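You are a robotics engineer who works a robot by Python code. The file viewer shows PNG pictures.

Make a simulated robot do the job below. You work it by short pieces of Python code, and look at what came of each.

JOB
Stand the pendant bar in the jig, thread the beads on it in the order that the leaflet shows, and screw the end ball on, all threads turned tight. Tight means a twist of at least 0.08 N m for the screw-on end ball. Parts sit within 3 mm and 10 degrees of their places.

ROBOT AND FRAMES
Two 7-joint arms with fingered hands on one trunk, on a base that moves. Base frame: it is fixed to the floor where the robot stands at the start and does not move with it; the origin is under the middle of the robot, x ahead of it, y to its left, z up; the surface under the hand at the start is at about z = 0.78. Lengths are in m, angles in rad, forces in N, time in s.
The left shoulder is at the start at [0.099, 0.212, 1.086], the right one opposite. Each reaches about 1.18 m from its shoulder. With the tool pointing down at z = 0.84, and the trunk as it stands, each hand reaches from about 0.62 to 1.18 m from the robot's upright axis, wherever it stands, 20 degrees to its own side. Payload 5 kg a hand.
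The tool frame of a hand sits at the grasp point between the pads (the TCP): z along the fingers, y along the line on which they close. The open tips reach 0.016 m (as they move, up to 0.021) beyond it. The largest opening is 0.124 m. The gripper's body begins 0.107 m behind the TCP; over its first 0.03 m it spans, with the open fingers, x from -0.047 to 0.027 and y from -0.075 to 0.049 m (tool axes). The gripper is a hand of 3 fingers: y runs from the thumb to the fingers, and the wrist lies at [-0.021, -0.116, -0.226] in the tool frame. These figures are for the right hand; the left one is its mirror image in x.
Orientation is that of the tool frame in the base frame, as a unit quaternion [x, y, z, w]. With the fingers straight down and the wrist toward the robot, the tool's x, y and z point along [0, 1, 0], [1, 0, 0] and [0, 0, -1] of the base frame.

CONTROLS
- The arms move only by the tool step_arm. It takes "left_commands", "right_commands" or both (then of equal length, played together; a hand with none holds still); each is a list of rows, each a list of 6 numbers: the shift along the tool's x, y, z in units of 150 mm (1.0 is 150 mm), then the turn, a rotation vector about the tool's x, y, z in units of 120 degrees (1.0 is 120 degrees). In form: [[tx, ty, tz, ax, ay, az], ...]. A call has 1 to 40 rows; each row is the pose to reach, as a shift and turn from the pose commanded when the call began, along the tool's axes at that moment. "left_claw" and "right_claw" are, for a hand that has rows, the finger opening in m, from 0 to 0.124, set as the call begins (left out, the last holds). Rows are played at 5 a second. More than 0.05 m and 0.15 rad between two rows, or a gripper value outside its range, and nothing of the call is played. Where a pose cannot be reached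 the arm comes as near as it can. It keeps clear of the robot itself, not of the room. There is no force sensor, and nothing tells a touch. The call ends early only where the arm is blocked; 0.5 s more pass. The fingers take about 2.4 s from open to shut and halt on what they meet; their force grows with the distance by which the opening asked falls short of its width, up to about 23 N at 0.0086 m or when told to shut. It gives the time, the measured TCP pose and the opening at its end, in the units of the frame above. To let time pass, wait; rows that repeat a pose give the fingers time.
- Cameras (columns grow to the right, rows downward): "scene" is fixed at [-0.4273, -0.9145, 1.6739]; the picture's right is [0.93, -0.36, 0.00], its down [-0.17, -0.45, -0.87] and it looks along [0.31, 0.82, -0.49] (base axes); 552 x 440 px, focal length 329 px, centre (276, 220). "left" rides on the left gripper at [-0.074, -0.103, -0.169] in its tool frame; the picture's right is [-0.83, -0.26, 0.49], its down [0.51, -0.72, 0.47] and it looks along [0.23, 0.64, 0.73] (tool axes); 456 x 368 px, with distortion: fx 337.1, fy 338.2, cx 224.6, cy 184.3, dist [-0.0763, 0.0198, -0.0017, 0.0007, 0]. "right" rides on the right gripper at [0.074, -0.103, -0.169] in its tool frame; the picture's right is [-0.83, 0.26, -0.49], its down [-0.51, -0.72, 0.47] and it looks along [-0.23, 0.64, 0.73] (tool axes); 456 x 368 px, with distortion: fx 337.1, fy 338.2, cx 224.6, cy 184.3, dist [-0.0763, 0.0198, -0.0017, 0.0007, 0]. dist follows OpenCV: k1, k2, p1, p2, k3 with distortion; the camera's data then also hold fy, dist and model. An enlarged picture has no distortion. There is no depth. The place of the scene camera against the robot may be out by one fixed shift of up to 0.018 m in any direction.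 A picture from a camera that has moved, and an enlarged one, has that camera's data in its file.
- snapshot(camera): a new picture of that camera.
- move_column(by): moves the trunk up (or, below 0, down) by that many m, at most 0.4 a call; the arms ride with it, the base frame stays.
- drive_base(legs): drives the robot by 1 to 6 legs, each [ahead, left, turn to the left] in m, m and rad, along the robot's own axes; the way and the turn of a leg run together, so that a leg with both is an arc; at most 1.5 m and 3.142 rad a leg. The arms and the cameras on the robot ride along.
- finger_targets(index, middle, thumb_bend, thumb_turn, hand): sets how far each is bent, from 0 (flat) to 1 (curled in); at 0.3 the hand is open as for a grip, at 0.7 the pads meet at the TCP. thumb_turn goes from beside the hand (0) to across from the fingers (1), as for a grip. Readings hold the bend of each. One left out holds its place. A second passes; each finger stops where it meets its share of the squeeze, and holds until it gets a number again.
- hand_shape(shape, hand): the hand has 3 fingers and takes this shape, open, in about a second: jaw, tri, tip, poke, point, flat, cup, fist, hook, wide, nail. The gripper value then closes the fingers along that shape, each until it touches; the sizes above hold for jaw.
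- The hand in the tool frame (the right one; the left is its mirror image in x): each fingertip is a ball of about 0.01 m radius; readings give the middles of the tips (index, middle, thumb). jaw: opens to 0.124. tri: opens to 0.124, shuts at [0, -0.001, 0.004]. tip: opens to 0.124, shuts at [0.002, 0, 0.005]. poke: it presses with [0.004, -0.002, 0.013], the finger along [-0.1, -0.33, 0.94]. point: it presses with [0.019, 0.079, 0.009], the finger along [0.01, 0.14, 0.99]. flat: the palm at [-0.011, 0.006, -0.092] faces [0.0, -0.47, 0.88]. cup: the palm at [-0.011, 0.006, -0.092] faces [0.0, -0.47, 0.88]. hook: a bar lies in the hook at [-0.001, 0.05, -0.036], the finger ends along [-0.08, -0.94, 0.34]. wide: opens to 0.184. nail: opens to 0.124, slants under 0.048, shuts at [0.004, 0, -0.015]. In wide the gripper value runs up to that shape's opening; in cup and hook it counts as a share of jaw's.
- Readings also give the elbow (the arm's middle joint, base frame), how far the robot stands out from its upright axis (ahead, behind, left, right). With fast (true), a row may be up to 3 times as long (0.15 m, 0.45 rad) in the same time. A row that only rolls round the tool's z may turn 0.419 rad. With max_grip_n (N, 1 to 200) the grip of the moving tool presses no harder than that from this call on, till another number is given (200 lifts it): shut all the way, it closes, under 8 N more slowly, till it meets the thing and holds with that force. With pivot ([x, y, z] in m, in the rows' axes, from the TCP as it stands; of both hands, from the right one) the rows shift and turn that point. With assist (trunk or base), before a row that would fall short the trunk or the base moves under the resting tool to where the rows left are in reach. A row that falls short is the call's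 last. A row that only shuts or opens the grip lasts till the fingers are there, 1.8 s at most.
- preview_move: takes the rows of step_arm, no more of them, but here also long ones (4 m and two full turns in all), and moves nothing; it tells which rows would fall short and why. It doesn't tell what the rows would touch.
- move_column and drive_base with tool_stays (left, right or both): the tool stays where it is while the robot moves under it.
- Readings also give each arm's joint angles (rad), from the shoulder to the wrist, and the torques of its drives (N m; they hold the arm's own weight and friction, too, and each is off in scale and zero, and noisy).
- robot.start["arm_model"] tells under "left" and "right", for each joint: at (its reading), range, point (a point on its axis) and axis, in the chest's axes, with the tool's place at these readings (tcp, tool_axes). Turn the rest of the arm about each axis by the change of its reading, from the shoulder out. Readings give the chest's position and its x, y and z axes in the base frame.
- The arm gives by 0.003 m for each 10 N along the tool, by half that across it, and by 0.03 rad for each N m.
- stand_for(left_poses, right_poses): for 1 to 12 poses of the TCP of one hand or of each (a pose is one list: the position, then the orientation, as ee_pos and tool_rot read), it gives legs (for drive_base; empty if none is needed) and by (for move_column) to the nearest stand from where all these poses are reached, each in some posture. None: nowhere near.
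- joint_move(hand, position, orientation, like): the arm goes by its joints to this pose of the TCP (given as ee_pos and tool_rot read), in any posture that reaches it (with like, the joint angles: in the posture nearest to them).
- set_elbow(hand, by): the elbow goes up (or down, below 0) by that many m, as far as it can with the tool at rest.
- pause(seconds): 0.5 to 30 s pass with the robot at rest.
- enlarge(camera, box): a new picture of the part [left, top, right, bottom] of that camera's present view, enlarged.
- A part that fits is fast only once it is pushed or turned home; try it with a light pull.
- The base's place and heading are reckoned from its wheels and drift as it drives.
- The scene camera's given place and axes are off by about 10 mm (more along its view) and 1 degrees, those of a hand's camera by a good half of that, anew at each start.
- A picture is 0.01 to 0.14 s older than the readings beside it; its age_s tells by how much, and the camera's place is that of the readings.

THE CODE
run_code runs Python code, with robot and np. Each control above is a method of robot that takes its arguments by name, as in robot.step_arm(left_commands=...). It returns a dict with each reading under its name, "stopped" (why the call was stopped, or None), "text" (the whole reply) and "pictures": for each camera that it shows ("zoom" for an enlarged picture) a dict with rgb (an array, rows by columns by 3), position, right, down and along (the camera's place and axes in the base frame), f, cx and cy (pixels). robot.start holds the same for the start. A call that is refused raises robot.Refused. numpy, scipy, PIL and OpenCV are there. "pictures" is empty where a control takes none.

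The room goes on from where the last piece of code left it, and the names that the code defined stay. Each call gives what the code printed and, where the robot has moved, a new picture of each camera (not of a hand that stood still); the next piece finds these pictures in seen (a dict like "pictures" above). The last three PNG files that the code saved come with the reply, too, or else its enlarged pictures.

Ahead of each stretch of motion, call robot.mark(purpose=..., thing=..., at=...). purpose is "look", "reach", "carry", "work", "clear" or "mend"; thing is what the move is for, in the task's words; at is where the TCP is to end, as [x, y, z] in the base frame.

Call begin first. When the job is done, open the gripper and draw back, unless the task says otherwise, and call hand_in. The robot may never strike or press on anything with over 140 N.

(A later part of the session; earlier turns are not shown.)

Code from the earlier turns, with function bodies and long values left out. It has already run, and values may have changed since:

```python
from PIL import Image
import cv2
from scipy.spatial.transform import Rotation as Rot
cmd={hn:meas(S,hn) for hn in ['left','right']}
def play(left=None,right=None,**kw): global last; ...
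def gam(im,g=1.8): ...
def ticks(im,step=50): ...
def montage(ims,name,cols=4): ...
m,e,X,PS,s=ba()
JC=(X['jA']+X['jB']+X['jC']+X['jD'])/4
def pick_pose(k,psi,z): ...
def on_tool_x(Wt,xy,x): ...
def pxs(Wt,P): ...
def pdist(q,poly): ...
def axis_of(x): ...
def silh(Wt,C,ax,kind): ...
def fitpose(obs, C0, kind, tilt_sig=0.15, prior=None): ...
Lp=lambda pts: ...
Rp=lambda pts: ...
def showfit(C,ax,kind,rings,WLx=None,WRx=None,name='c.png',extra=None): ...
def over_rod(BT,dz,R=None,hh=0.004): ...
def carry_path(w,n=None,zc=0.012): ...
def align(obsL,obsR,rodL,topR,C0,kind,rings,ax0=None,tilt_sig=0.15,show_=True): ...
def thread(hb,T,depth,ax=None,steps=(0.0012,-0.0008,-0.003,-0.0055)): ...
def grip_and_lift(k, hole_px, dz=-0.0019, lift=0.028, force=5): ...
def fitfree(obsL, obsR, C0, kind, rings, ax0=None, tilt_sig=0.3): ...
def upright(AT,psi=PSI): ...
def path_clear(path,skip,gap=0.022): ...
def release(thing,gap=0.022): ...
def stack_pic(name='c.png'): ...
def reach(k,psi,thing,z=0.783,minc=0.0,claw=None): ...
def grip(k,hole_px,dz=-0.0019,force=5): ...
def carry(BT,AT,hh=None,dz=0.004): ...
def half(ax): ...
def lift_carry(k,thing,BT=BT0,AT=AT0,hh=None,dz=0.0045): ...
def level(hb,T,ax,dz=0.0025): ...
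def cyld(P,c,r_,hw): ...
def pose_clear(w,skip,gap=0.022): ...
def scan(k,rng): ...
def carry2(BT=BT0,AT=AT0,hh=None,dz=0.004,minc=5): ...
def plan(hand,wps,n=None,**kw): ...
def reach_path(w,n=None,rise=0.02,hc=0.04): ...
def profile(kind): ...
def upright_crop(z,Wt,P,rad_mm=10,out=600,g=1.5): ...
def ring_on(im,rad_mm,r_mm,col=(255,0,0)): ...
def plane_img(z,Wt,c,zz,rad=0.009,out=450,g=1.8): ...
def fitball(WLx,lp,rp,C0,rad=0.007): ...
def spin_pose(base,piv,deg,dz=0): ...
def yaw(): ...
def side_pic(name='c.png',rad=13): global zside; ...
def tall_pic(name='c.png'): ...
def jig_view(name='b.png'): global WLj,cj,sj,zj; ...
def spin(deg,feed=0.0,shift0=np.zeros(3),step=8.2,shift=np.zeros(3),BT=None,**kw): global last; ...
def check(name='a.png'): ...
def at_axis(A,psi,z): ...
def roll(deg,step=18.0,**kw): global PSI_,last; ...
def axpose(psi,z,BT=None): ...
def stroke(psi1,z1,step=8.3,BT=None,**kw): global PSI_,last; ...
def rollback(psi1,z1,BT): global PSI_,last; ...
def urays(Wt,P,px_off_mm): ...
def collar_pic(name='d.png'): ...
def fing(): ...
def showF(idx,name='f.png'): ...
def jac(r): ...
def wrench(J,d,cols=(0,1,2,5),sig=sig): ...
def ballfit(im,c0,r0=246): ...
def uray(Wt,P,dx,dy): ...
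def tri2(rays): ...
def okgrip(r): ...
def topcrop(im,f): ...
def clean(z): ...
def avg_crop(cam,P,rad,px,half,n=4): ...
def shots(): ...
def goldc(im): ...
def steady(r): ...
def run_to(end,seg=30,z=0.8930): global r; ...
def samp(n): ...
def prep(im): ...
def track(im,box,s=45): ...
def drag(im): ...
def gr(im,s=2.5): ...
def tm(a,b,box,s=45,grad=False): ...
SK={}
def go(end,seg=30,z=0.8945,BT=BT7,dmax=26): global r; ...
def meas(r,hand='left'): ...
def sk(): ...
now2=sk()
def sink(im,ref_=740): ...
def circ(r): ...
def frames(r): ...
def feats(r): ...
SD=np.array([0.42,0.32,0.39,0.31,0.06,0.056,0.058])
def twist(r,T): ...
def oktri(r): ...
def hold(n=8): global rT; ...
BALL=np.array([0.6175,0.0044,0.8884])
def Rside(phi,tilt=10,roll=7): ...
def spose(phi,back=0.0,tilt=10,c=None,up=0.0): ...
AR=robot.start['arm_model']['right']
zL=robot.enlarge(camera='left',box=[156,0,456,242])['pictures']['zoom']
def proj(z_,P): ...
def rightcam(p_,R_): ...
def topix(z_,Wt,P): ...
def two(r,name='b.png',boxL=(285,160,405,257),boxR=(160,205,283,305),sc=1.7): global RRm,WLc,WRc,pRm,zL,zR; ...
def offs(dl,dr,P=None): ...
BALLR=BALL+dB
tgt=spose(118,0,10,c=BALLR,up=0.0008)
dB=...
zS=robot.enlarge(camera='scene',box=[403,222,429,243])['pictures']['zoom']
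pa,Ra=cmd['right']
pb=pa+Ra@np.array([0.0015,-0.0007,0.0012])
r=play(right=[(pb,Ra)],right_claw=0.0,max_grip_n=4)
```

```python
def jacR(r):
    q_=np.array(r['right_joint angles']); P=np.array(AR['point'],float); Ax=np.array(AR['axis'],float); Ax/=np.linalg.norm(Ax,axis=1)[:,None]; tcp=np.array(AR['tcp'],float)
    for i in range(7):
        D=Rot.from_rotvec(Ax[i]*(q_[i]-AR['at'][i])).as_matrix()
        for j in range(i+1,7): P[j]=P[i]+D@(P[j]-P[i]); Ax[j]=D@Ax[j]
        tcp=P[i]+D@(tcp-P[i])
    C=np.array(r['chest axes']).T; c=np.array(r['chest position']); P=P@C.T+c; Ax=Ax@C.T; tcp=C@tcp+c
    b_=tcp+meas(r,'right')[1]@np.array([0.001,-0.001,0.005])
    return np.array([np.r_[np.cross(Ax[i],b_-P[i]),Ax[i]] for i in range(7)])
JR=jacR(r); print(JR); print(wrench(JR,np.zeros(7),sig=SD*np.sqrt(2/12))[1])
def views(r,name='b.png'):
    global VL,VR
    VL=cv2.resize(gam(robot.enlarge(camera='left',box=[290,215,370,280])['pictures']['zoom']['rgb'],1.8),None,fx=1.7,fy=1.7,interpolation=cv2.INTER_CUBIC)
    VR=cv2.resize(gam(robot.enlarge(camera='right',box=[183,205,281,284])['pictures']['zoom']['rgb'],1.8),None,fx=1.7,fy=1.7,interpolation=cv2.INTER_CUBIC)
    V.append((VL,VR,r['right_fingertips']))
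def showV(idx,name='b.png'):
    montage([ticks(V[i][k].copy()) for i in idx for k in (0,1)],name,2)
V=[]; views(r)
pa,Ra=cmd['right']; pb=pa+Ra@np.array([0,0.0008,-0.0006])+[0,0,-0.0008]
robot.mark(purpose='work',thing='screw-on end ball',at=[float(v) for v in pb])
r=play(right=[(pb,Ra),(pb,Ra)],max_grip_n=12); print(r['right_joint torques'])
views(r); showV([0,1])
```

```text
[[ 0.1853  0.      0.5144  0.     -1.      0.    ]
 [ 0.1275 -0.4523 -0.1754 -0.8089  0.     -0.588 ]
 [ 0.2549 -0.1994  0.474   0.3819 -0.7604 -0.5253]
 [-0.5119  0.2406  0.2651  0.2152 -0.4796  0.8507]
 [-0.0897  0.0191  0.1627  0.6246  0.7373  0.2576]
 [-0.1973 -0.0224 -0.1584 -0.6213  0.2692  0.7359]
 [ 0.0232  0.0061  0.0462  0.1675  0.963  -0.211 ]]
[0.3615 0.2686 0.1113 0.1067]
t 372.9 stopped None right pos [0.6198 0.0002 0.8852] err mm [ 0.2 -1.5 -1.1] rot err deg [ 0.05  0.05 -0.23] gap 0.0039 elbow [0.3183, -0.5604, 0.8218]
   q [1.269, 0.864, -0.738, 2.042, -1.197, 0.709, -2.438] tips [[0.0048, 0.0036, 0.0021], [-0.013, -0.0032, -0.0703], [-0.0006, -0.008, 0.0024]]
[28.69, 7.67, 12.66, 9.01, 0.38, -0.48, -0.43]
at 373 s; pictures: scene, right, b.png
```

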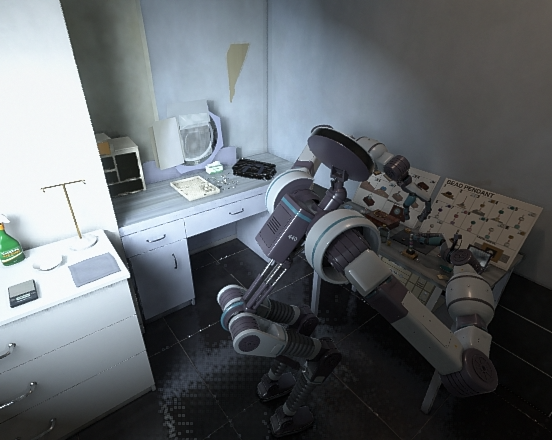

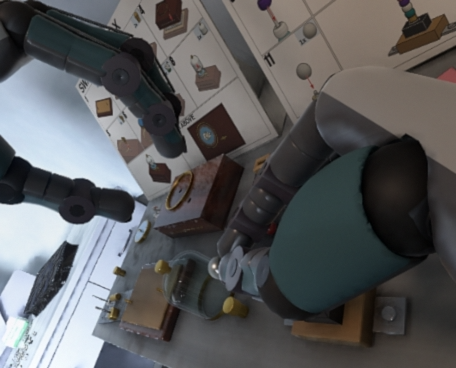

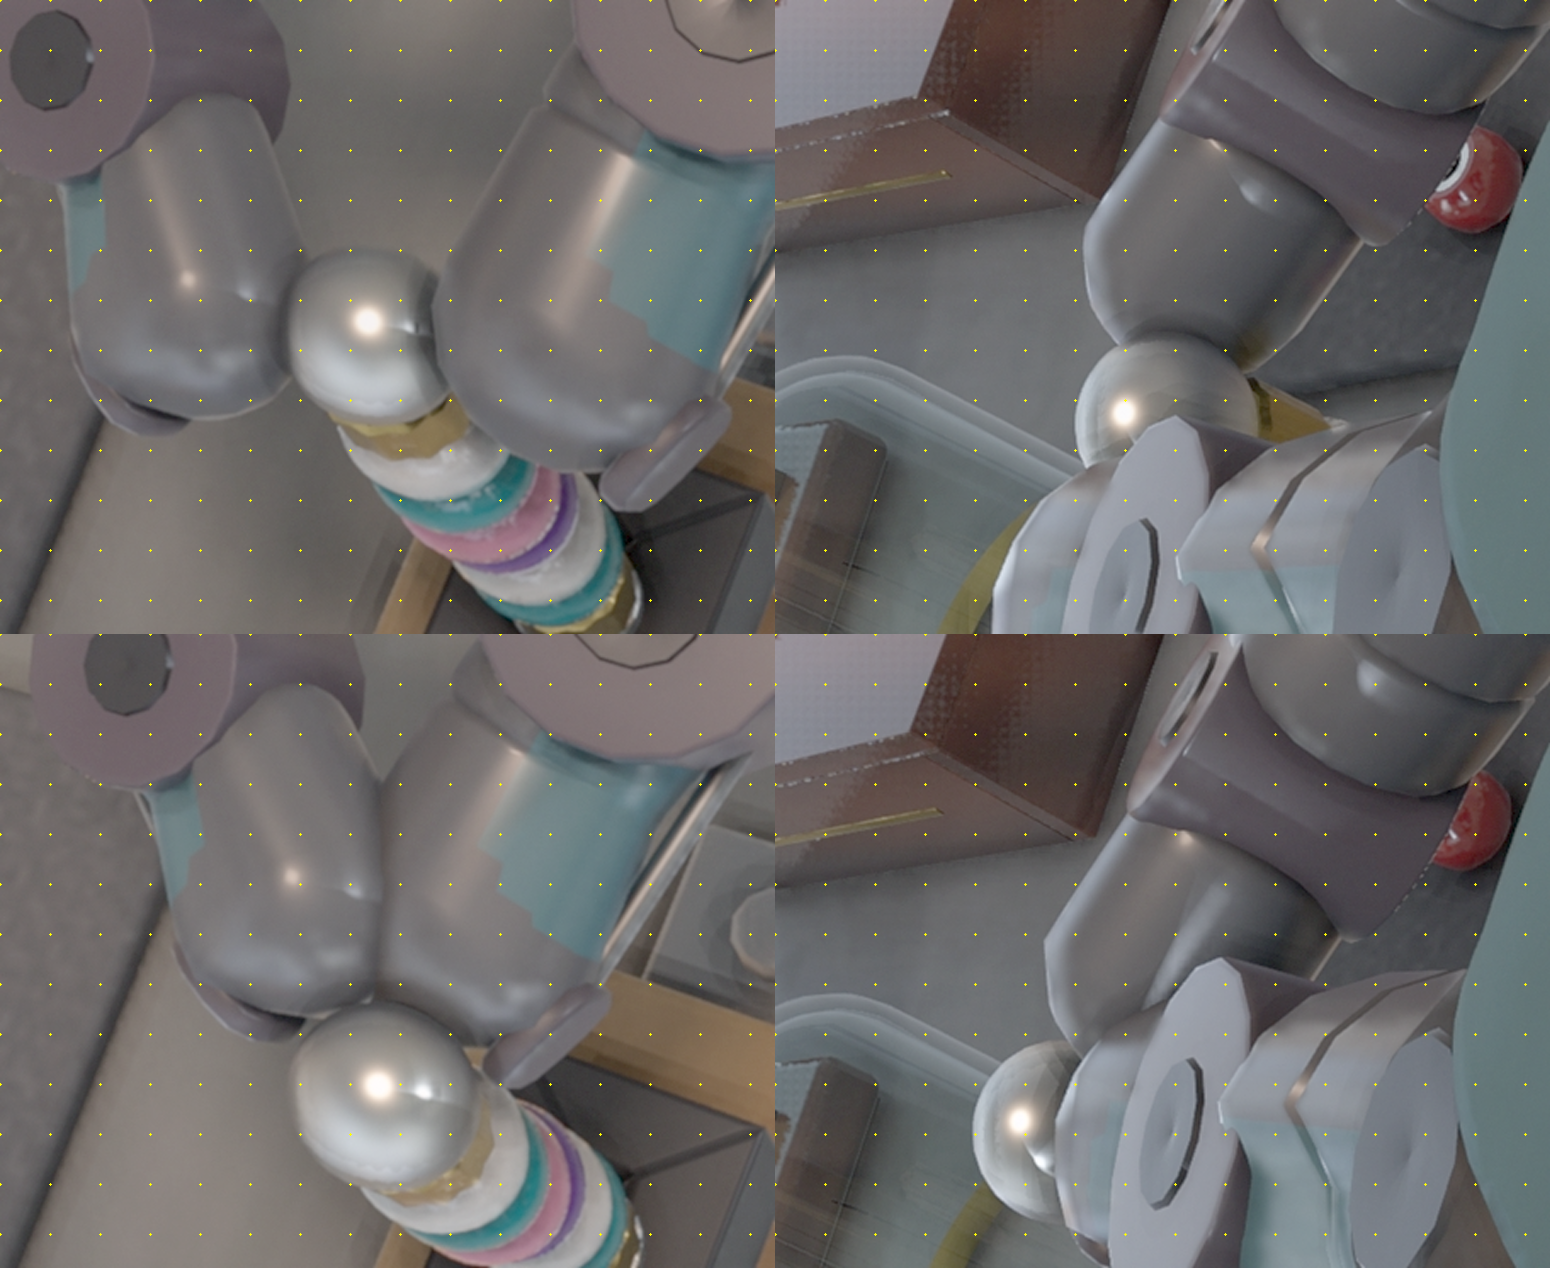

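```python
robot.mark(purpose='mend',thing='pendant bar',at=[float(v) for v in cmd['right'][0]])
r=play(right=[cmd['right']],right_claw=0.030,max_grip_n=4); print(r['right_joint torques'])
views(r); showV([0,-1])
zS=robot.enlarge(camera='scene',box=[398,228,432,255])['pictures']['zoom']
Image.fromarray(ticks(upright_crop(zS,PS['S'],JC+[0,0,0.042],55,900,1.7),50)).save('e.png')
```

```text
t 373.9 stopped None right pos [0.6195 0.0006 0.8851] err mm [-0.1 -1.1 -1.2] rot err deg [-0.26 -0.12 -0.07] gap 0.028 elbow [0.3156, -0.5603, 0.8218]
   q [1.271, 0.864, -0.74, 2.042, -1.197, 0.709, -2.436] tips [[0.0011, 0.0233, 0.0042], [-0.0129, -0.0042, -0.0557], [0.0004, -0.0268, 0.0032]]
[28.79, 9.02, 13.42, 8.33, 0.43, -0.71, -0.36]
at 374 s; pictures: scene, right, b.png, e.png
```

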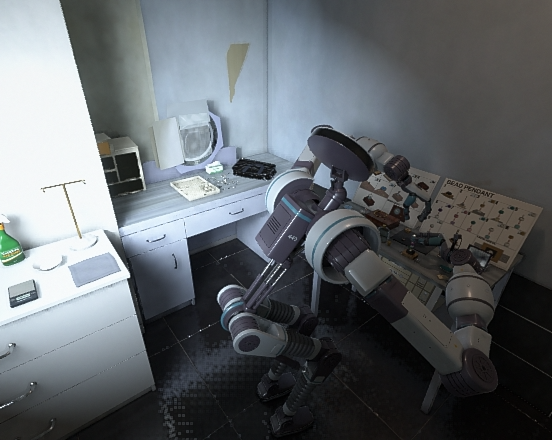

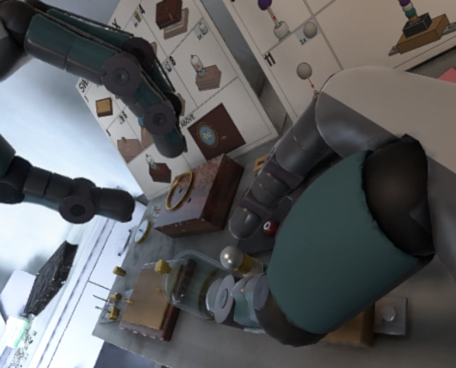

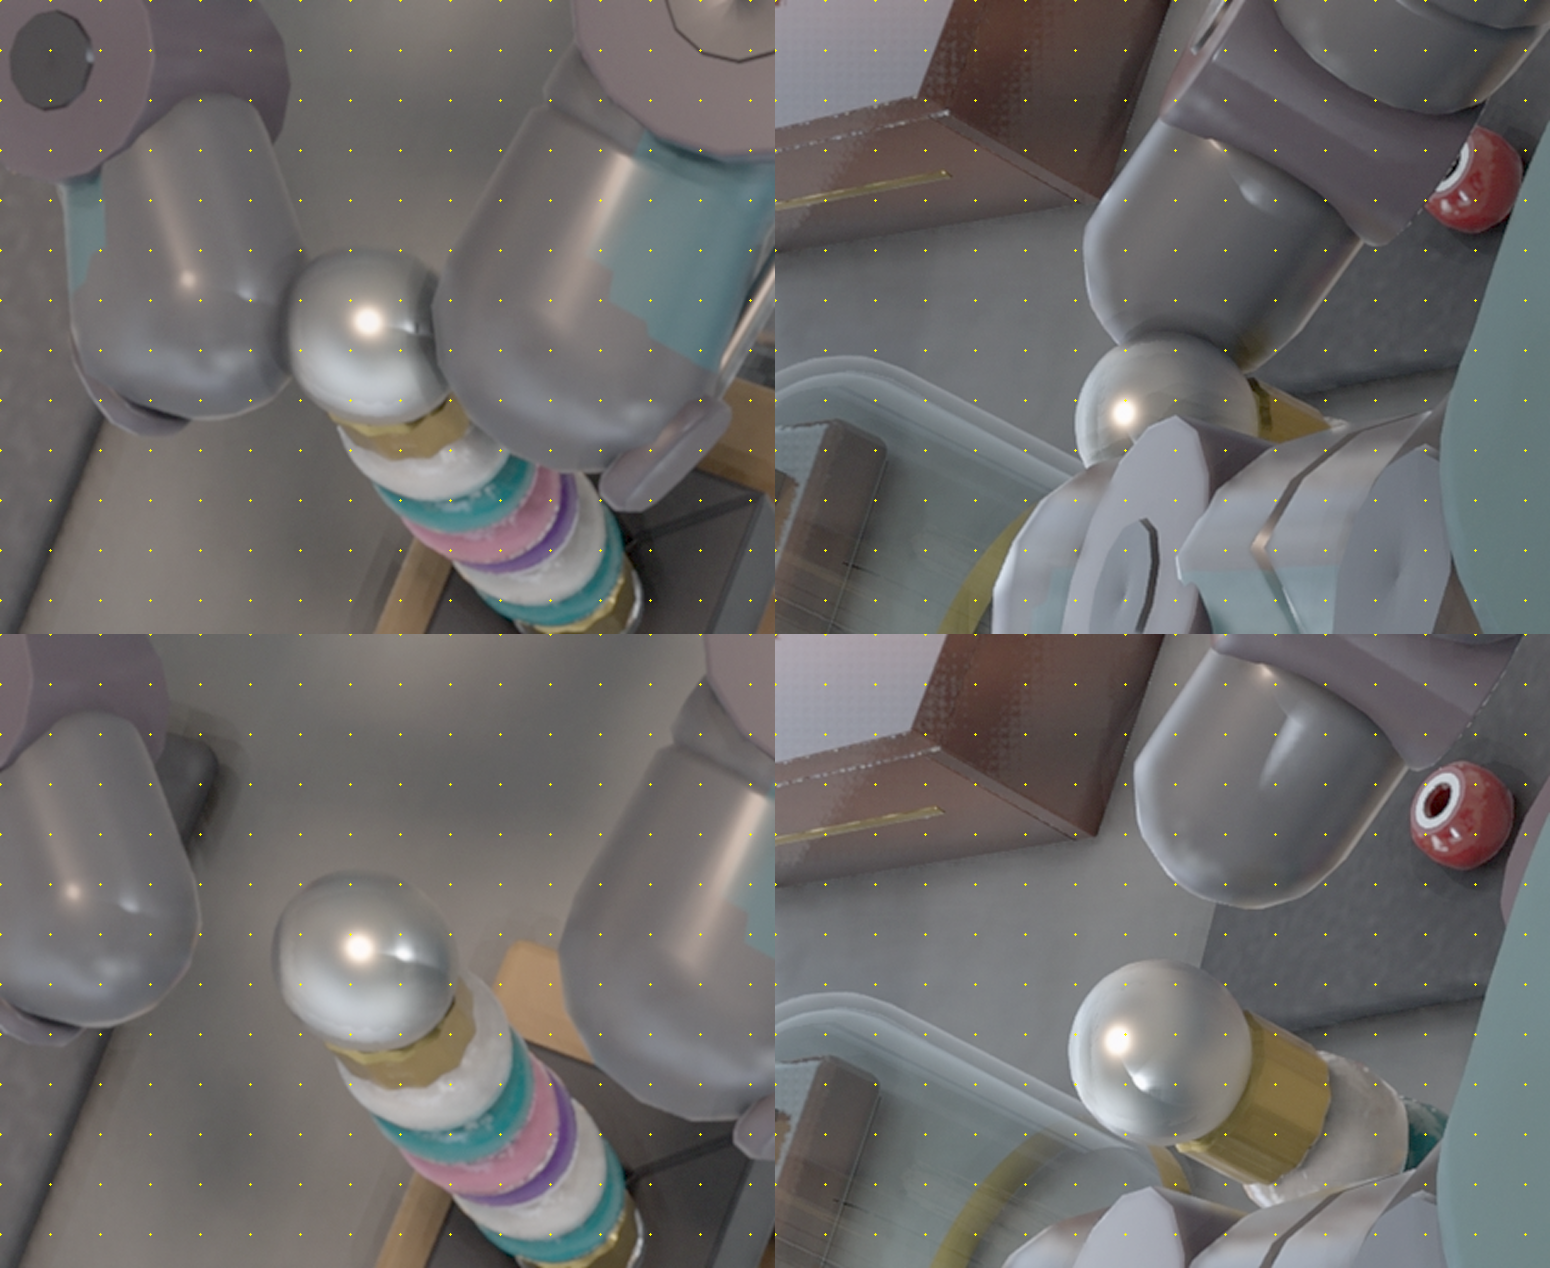

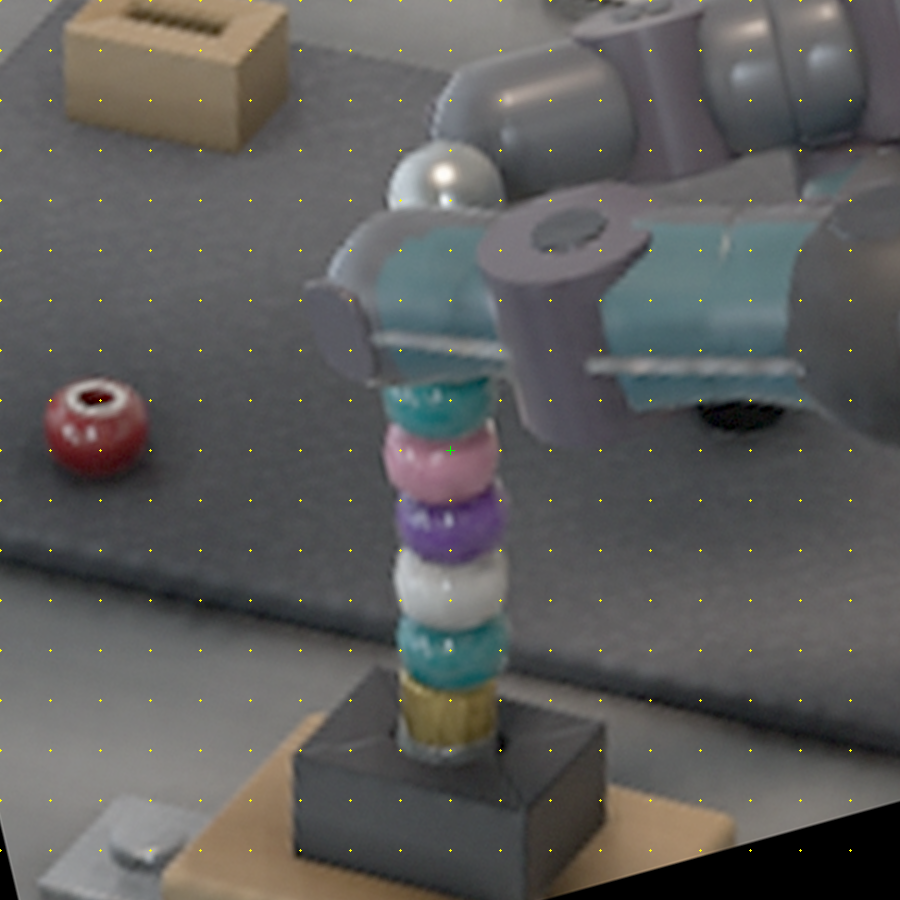

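```python
SK['now2']=now2
for n_ in [400,401,423,456,458,483,522,537,556,617,737,740,779,'now2']:
    top=tm(SK[740],SK[n_],(560,150,740,250),60,True); wb=tm(SK[740],SK[n_],(480,950,780,1100),60,True)
    b1=tm(SK[740],SK[n_],(930,740,1080,870),40,True); b2=tm(SK[740],SK[n_],(250,950,380,1060),40,True); tl=tm(SK[740],SK[n_],(430,1170,880,1280),45,True)
    print(n_,'top',np.round(top,1),'box',np.round(b1,1),np.round(b2,1),'white',np.round(wb,1),'teal',np.round(tl,1),' top-box',round(top[1]-b1[1],1),'white-box',round(wb[1]-b1[1],1))
```

```text
400 top [  6.6 -44.1   0.7] box [-1.9  0.   1. ] [29.2 -9.7  0.8] white [27.   4.5  0.9] teal [24.9  7.   0.8]  top-box -44.1 white-box 4.5
401 top [  5.9 -44.4   0.7] box [-2.  -0.6  1. ] [28.4 -9.9  0.7] white [27.1  4.3  0.9] teal [25.2  7.8  0.9]  top-box -43.8 white-box 4.9
423 top [ -8.9 -33.    0.8] box [0.2 0.2 1. ] [20.  -6.1  0.8] white [21.8  3.7  0.9] teal [19.4  7.7  0.9]  top-box -33.1 white-box 3.6
456 top [ 11.9 -19.    0.8] box [-0.8  0.5  1. ] [29.1 -8.7  0.8] white [27.   0.4  0.9] teal [24.7  3.2  0.9]  top-box -19.5 white-box -0.1
458 top [ 11.  -18.6   0.8] box [-0.7  1.   1. ] [29.9 -9.1  0.8] white [27.1  0.7  0.9] teal [24.9  2.9  0.9]  top-box -19.5 white-box -0.2
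483 top [ 18.3 -18.6   0.8] box [ 2.7 -1.1  0.9] [ 40.  -12.1   0.6] white [43.   0.3  0.9] teal [40.3  2.8  0.9]  top-box -17.5 white-box 1.3
522 top [ 16.9 -17.7   0.8] box [ 0.1 -2.9  0.9] [ 39.  -15.3   0.7] white [24.2 31.   0.4] teal [28.9 -1.9  0.9]  top-box -14.8 white-box 33.9
537 top [ 1.3 -0.5  1. ] box [-1.5  1.7  0.9] [34.  -9.2  0.6] white [22.5 16.   0.9] teal [21.  16.8  0.9]  top-box -2.2 white-box 14.3
556 top [  5.  -10.    0.8] box [-0.1  1.3  0.8] [28.6 -7.9  0.7] white [19.1  5.1  0.9] teal [16.2  4.2  0.9]  top-box -11.3 white-box 3.9
617 top [22.5 -2.4  0.9] box [-0.5  1.2  0.9] [27.9 -8.2  0.7] white [18.6  3.8  0.9] teal [18.3  3.9  0.9]  top-box -3.6 white-box 2.6
737 top [0. 0. 1.] box [ 0. -0.  1.] [-0.  -0.1  0.9] white [ 0. -0.  1.] teal [-0.  0.  1.]  top-box 0.0 white-box -0.0
740 top [ 0. -0.  1.] box [-0. -0.  1.] [-0.  0.  1.] white [0. 0. 1.] teal [-0.  0.  1.]  top-box 0.0 white-box 0.0
779 top [0.9 0.2 1. ] box [-0.6  2.1  0.9] [12.7 -3.   0.7] white [3.5 0.1 0.9] teal [ 3.2 -0.3  0.9]  top-box -1.9 white-box -1.9
now2 top [0.9 1.5 0.9] box [-1.9 -0.4  0.8] [17.6 -7.5  0.7] white [ 7.8 -0.9  0.9] teal [ 8.1 -3.   0.9]  top-box 1.9 white-box -0.5
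at 374 s; pictures: none, as the robot has not moved
```

```python
pa,Ra=cmd['right']; pb=pa+Ra@np.array([0.0008,-0.0006,0.0027])
robot.mark(purpose='reach',thing='screw-on end ball',at=[float(v) for v in pb])
r=play(right=[((pa+pb)/2,Ra),(pb,Ra)]); views(r); print(r['right_joint torques']); showV([-2,-1])
```

```text
t 374.5 stopped None right pos [0.6173 0.0026 0.8856] err mm [-0.6 -1.3 -1.1] rot err deg [-0.26 -0.12 -0.07] gap 0.028 elbow [0.3153, -0.5593, 0.8226]
   q [1.269, 0.864, -0.744, 2.047, -1.204, 0.705, -2.431] tips [[0.0011, 0.0233, 0.0042], [-0.0129, -0.0042, -0.0557], [-0.0001, -0.0256, 0.0044]]
[29.01, 8.3, 13.06, 8.39, 0.35, -0.77, -0.32]
at 375 s; pictures: scene, b.png
```

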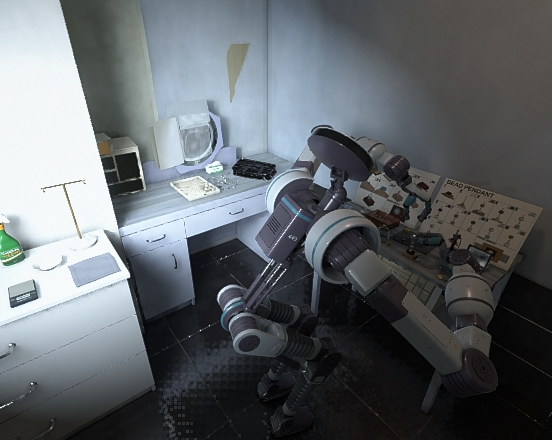

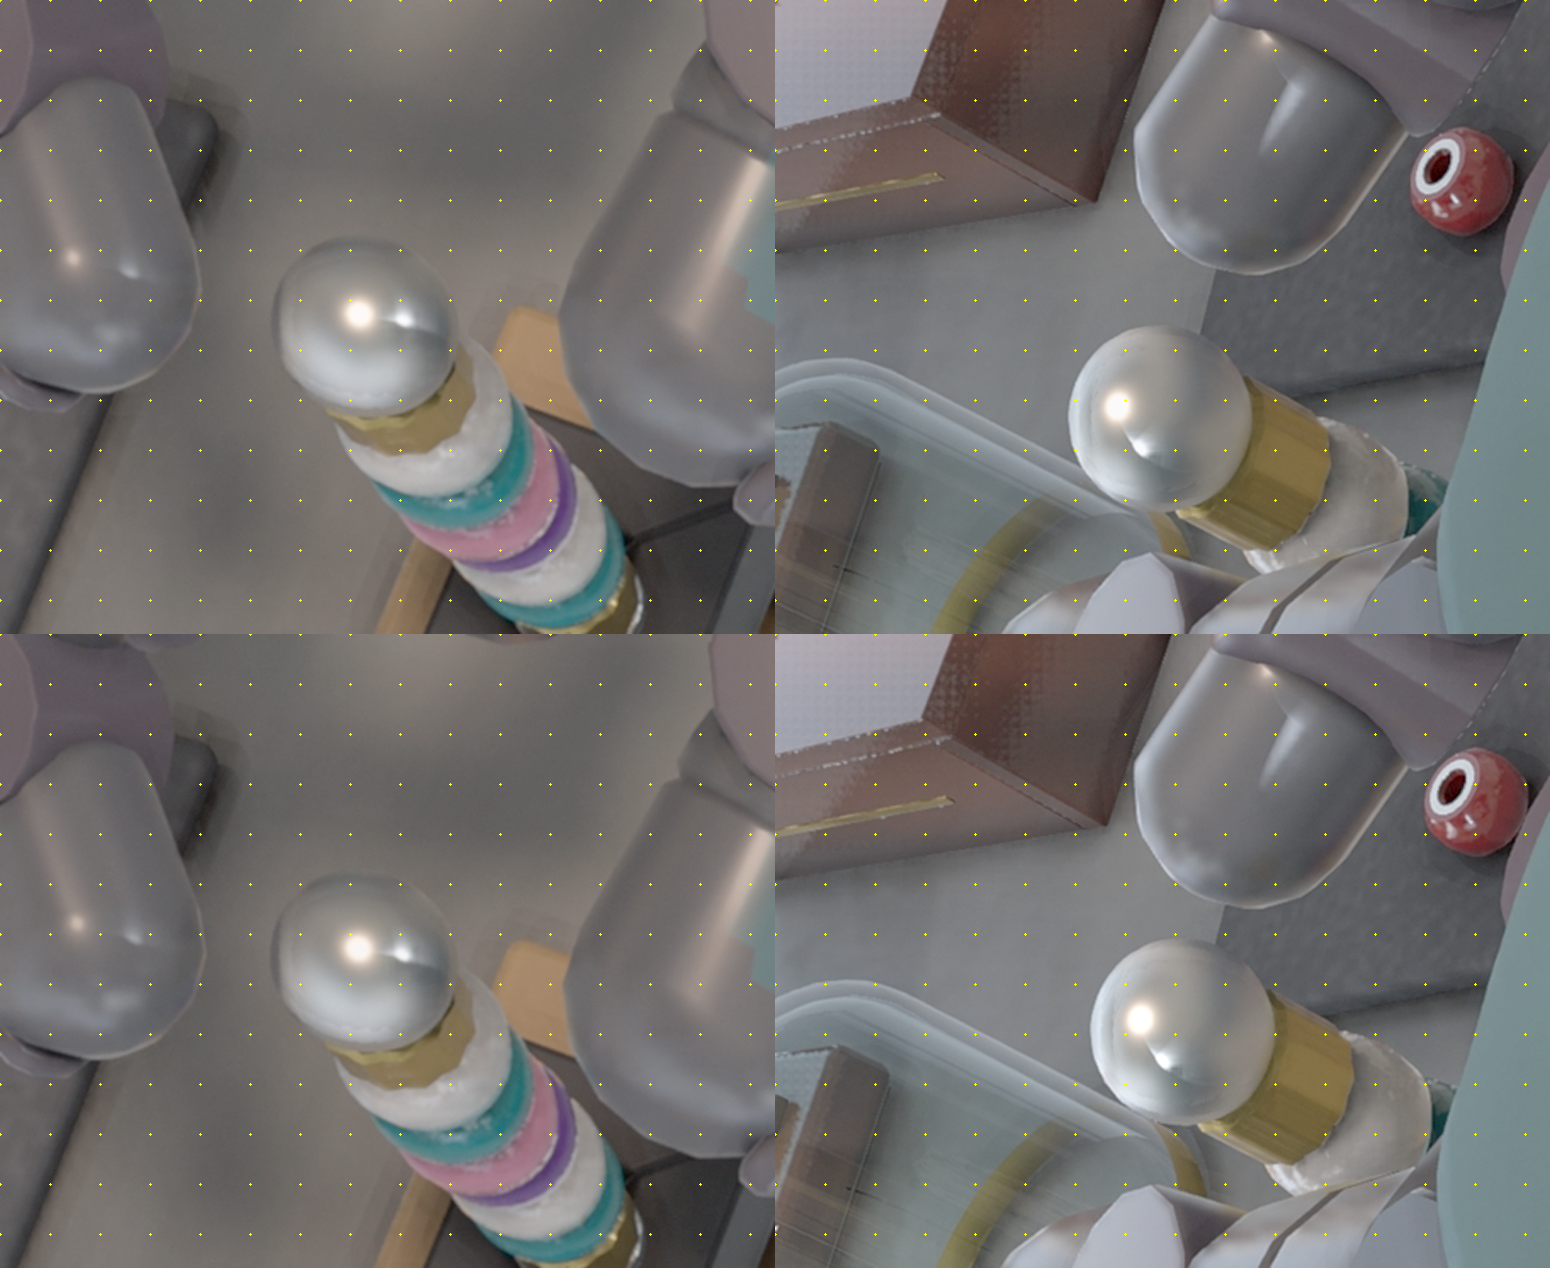

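```python
pa,Ra=cmd['right']; pb=pa+np.array([0,0,0.0013])
robot.mark(purpose='reach',thing='screw-on end ball',at=[float(v) for v in pb])
r=play(right=[(pb,Ra)]); rR0=r; TR0=[r['right_joint torques']]; views(r)
r=play(right=[(pb,Ra)],right_claw=0.0,max_grip_n=4); print(r['right_joint torques'])
views(r); showV([-2,-1])
```

```text
t 375.0 stopped None right pos [0.6181 0.0026 0.8882] err mm [ 0.2 -1.3  0.2] rot err deg [-0.26 -0.12 -0.07] gap 0.028 elbow [0.3152, -0.5591, 0.8232]
   q [1.272, 0.864, -0.742, 2.049, -1.204, 0.705, -2.426] tips [[0.0011, 0.0233, 0.0042], [-0.0129, -0.0042, -0.0557], [-0.0001, -0.0256, 0.0044]]
t 376.5 stopped None right pos [0.6181 0.0026 0.8884] err mm [ 0.2 -1.3  0.4] rot err deg [-0.11 -0.04 -0.15] gap 0.0065 elbow [0.3152, -0.5591, 0.8232]
   q [1.272, 0.864, -0.742, 2.049, -1.204, 0.705, -2.426] tips [[0.0033, 0.0129, 0.0054], [-0.0128, -0.0047, -0.0619], [0.0001, -0.0169, 0.0045]]
[28.32, 8.71, 12.81, 7.86, 0.24, -0.58, -0.36]
at 377 s; pictures: scene, right, b.png
```

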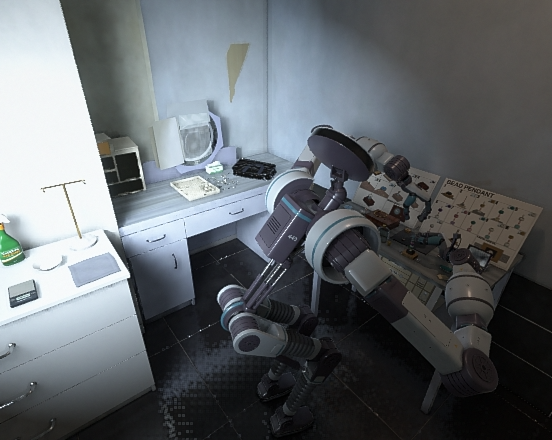

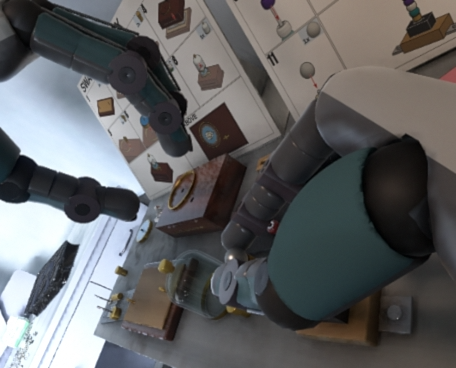

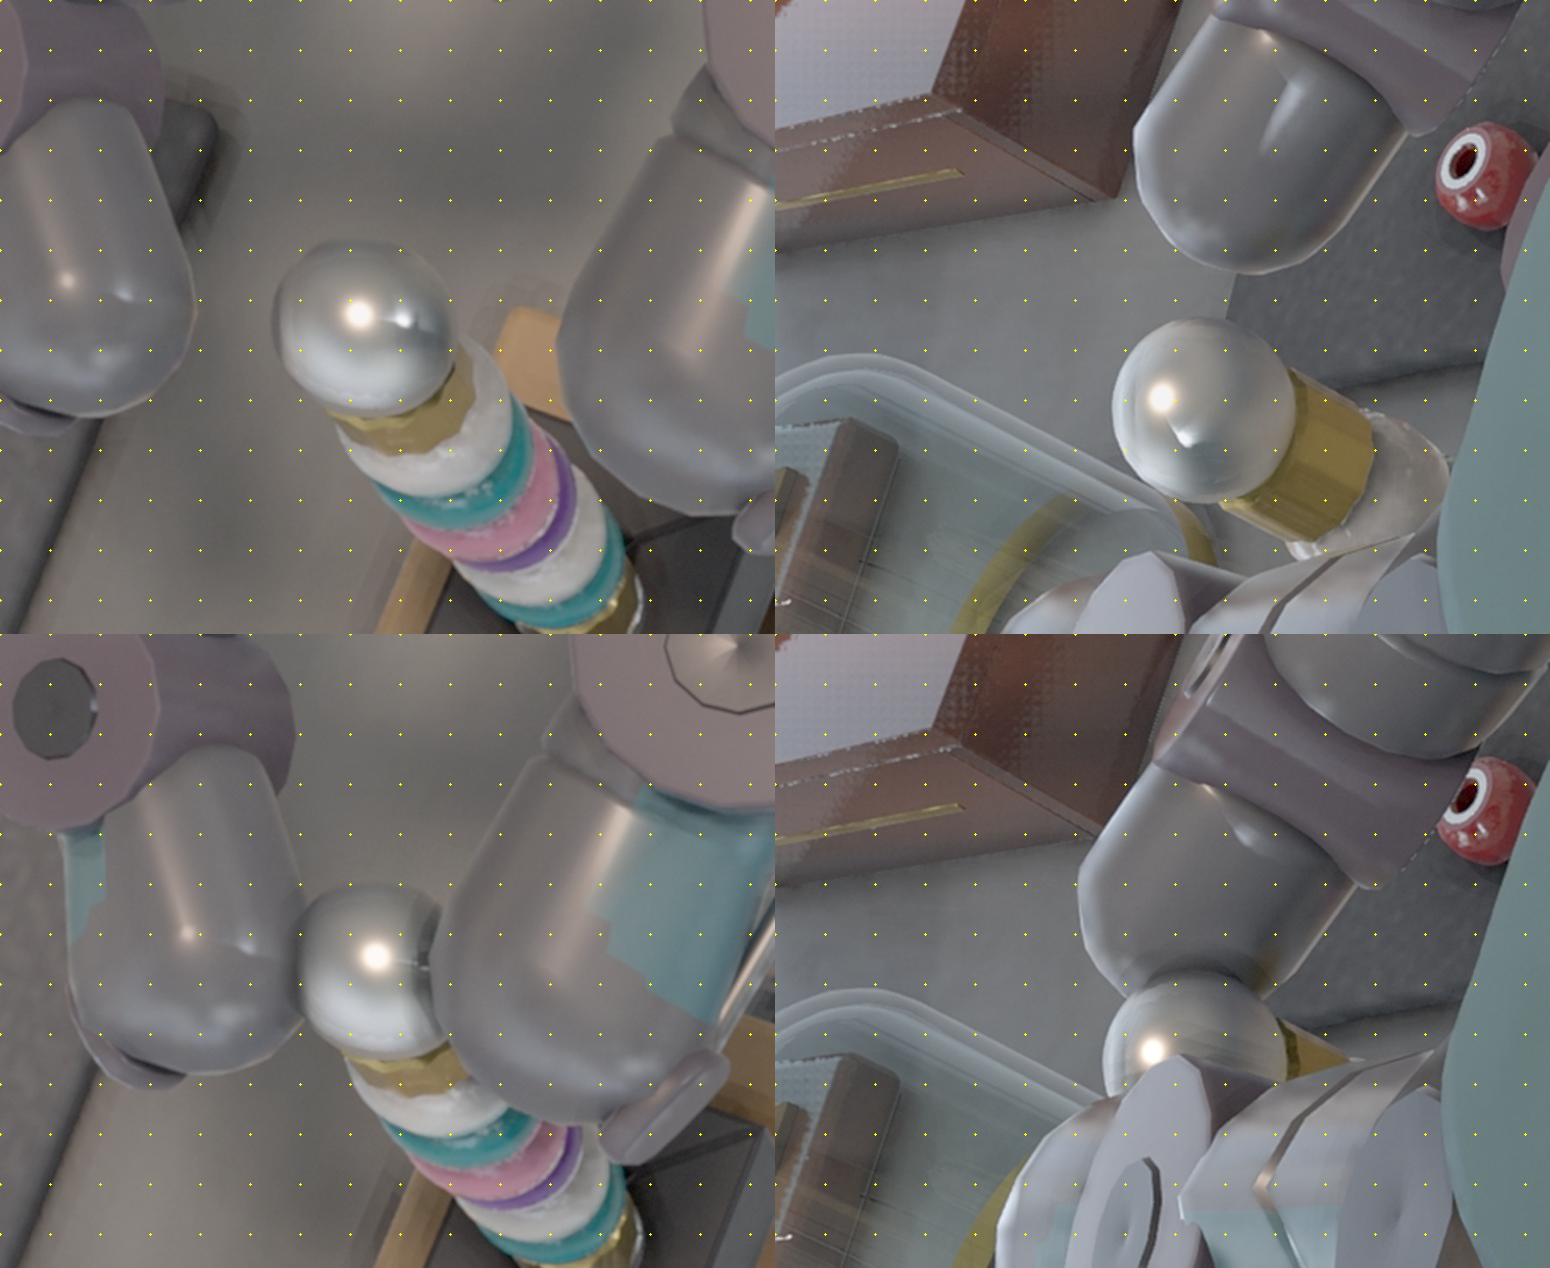

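```python
robot.mark(purpose='work',thing='screw-on end ball',at=[float(v) for v in cmd['right'][0]])
r=play(right=[cmd['right']],max_grip_n=8); print(r['right_joint torques'])
views(r); showV([-2,-1])
```

```text
t 377.2 stopped None right pos [0.6181 0.0026 0.8885] err mm [ 0.2 -1.3  0.5] rot err deg [-0.11 -0.04 -0.15] gap 0.007 elbow [0.3152, -0.5591, 0.8232]
   q [1.272, 0.864, -0.742, 2.049, -1.204, 0.705, -2.426] tips [[0.0021, 0.0114, 0.0057], [-0.0126, -0.004, -0.0697], [-0.0002, -0.0173, 0.0028]]
[27.89, 8.52, 12.32, 7.58, 0.18, -0.36, -0.44]
at 377 s; pictures: scene, b.png
```

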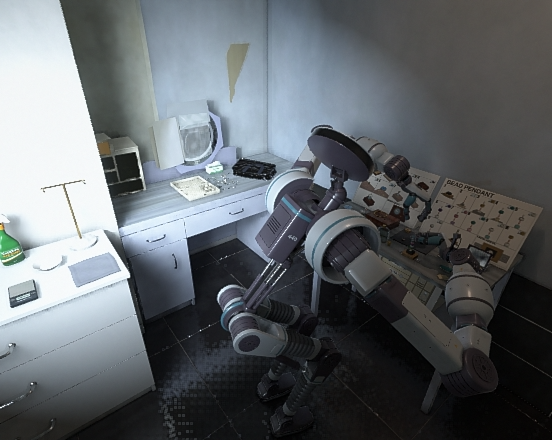

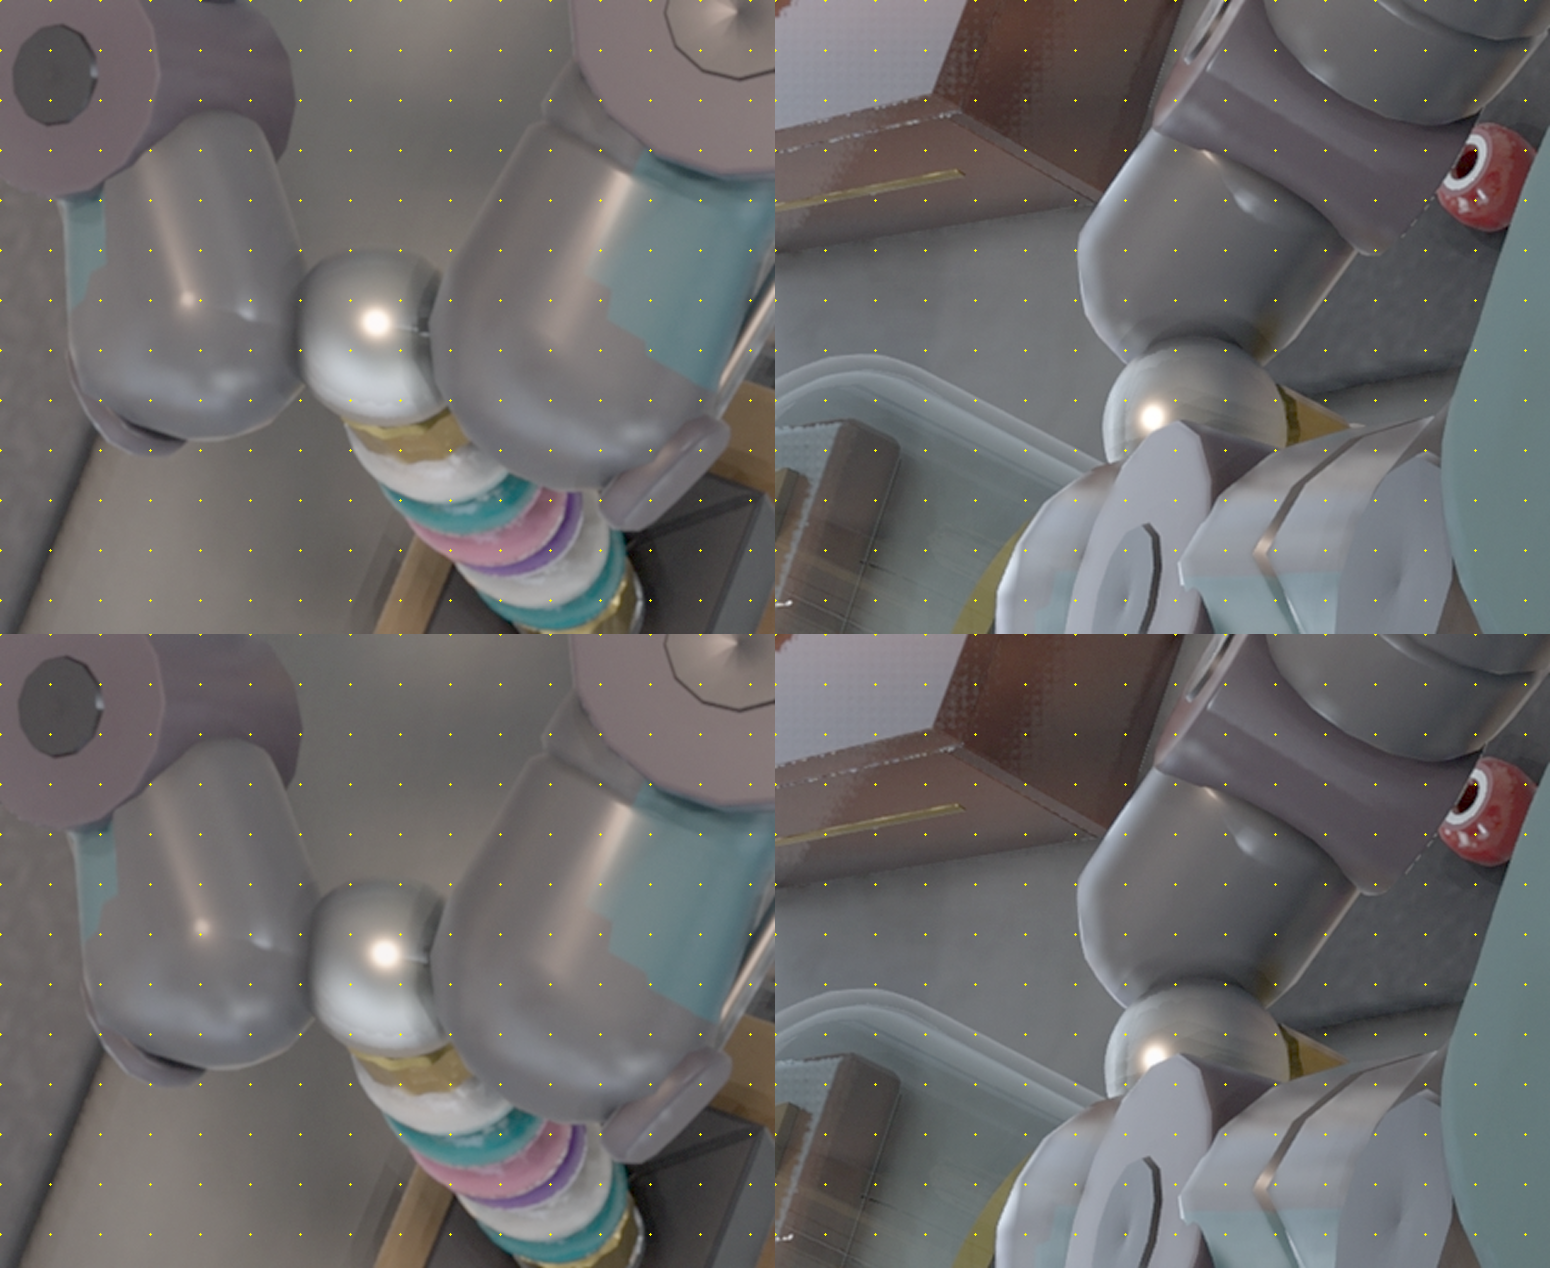

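```python
r=play(right=[cmd['right']],max_grip_n=12); print(r['right_joint torques'])
views(r); showV([-2,-1])
```

```text
t 377.8 stopped None right pos [0.6181 0.0026 0.8887] err mm [ 0.2 -1.3  0.7] rot err deg [-0.11 -0.04 -0.15] gap 0.006 elbow [0.3152, -0.5591, 0.8232]
   q [1.272, 0.864, -0.742, 2.049, -1.204, 0.705, -2.426] tips [[0.0021, 0.0114, 0.0057], [-0.0136, -0.0028, -0.0722], [0.0002, -0.0156, 0.0045]]
[27.48, 8.39, 12.04, 7.6, 0.08, -0.29, -0.51]
at 378 s; pictures: scene, b.png
```

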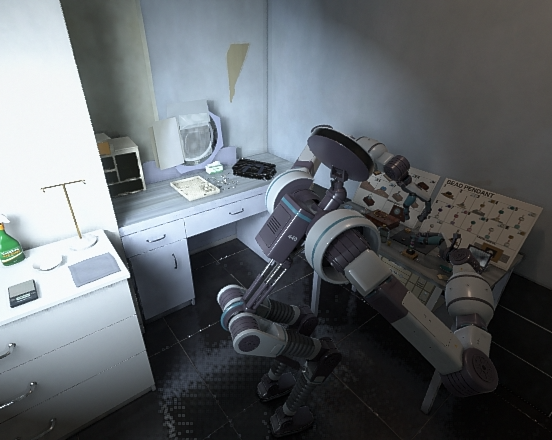

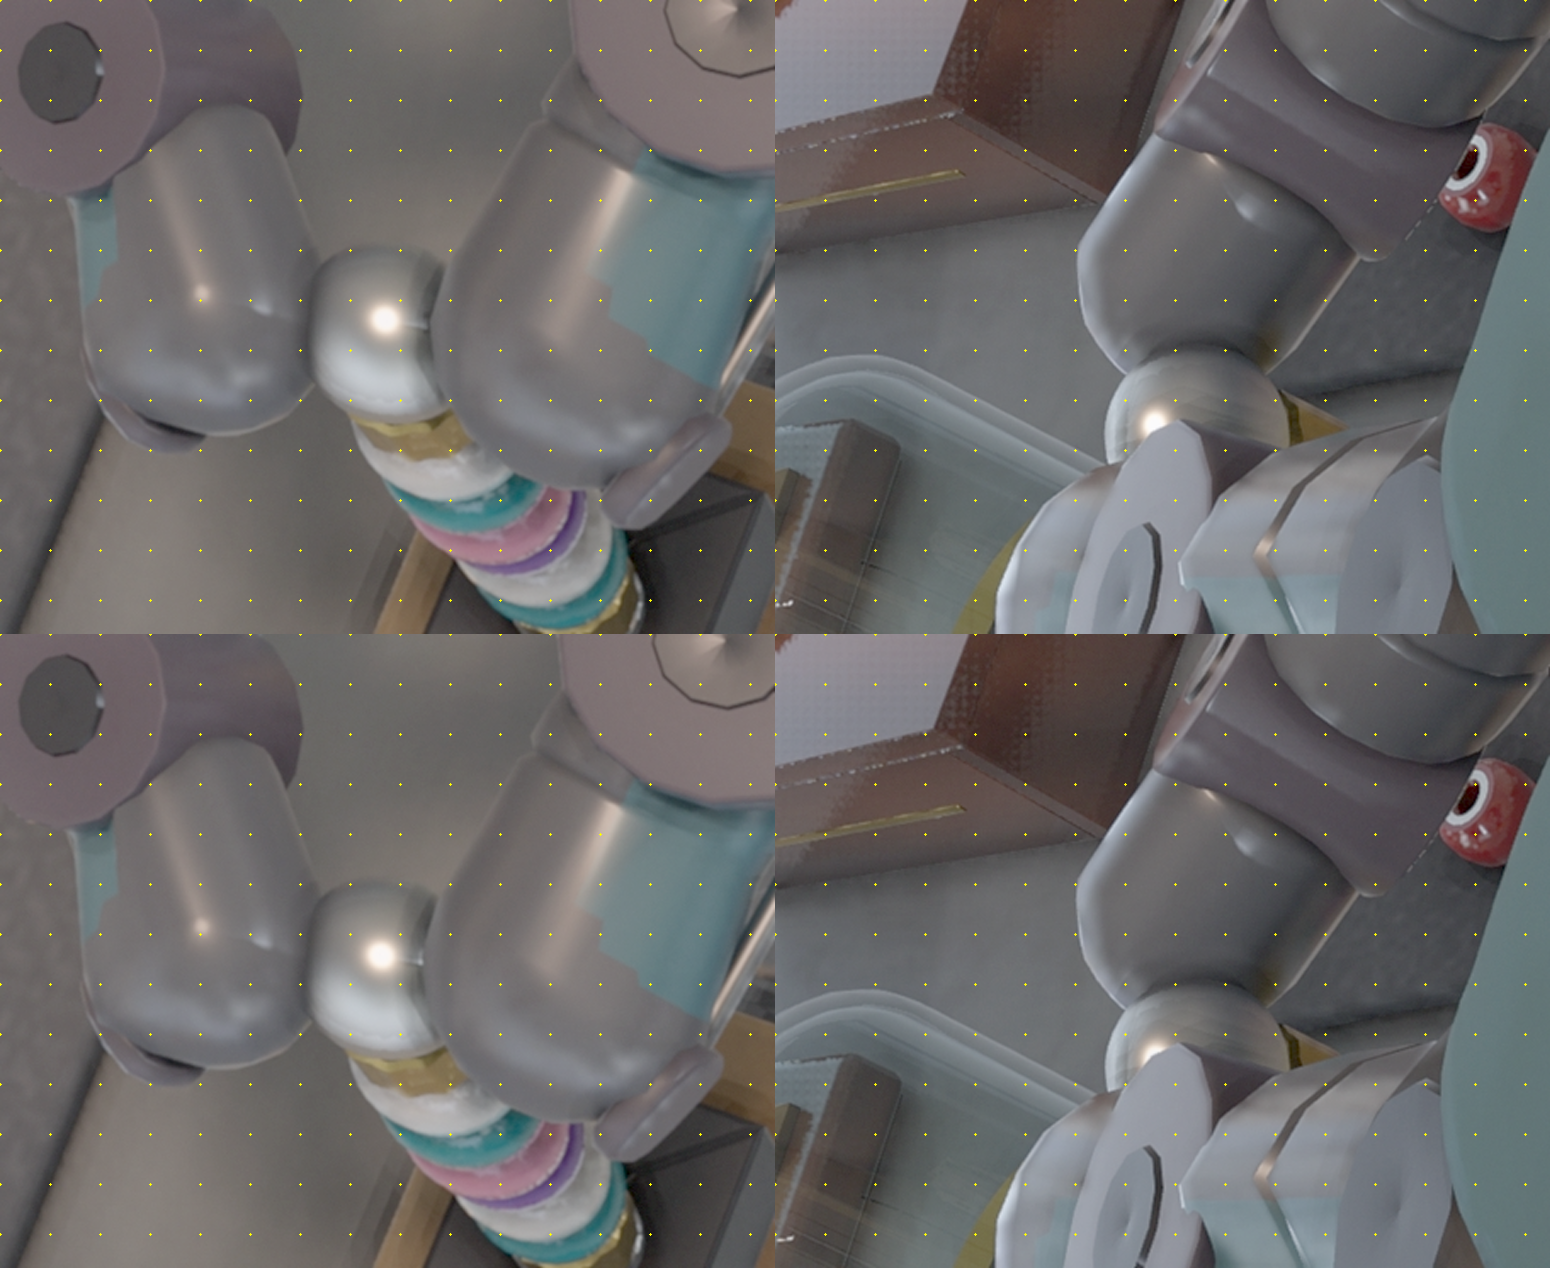

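```python
PHI=118
def swing(deg,BT=np.array([-0.001,-0.002,0.004]),shift=np.zeros(3),step=4,**kw):
    global PHI
    pa,Ra=cmd['right']; piv=pa+Ra@BT; n_=int(np.ceil(abs(deg)/step))+1
    v_=np.ones(n_); v_[0]=v_[-1]=0.5; path=[]
    for u_ in np.cumsum(v_)/v_.sum():
        D=Rot.from_euler('z',deg*u_,degrees=True).as_matrix(); path.append((piv+D@(pa-piv)+np.array(shift)*u_,D@Ra))
    robot.mark(purpose='work',thing='screw-on end ball',at=[float(v) for v in path[-1][0]])
    r=play(right=path,**kw); PHI+=deg; print('   torques',r['right_joint torques'],'phi',PHI); views(r); return r
def fdef(i,j):
    a_,b_=V[i][1],V[j][1]
    return [np.round(tm(a_,b_,bx,50,True),1) for bx in ((330,60,640,260),(300,440,560,620))]
iV=len(V)-1; rS0=r
r=swing(-10,shift=cmd['right'][1][:,1]*0.0010)
print(fdef(iV,-1)); showV([iV,-1])
```

```text
t 379.1 stopped None right pos [0.6179 0.0031 0.8884] err mm [-0.4 -0.7  0.6] rot err deg [-0.07  0.05 -0.04] gap 0.006 elbow [0.3004, -0.5843, 0.8483]
   q [1.278, 0.948, -0.817, 2.159, -1.456, 0.49, -2.15] tips [[0.0038, 0.0119, 0.0057], [-0.0136, -0.0028, -0.0722], [0.0007, -0.0149, 0.0029]]
   torques [26.53, 8.78, 13.26, 7.52, 0.06, -0.87, -0.35] phi 108
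[array([-9.5, -7.3,  0.7]), array([-1.3, -9.7,  0.9])]
at 379 s; pictures: scene, right, b.png
```

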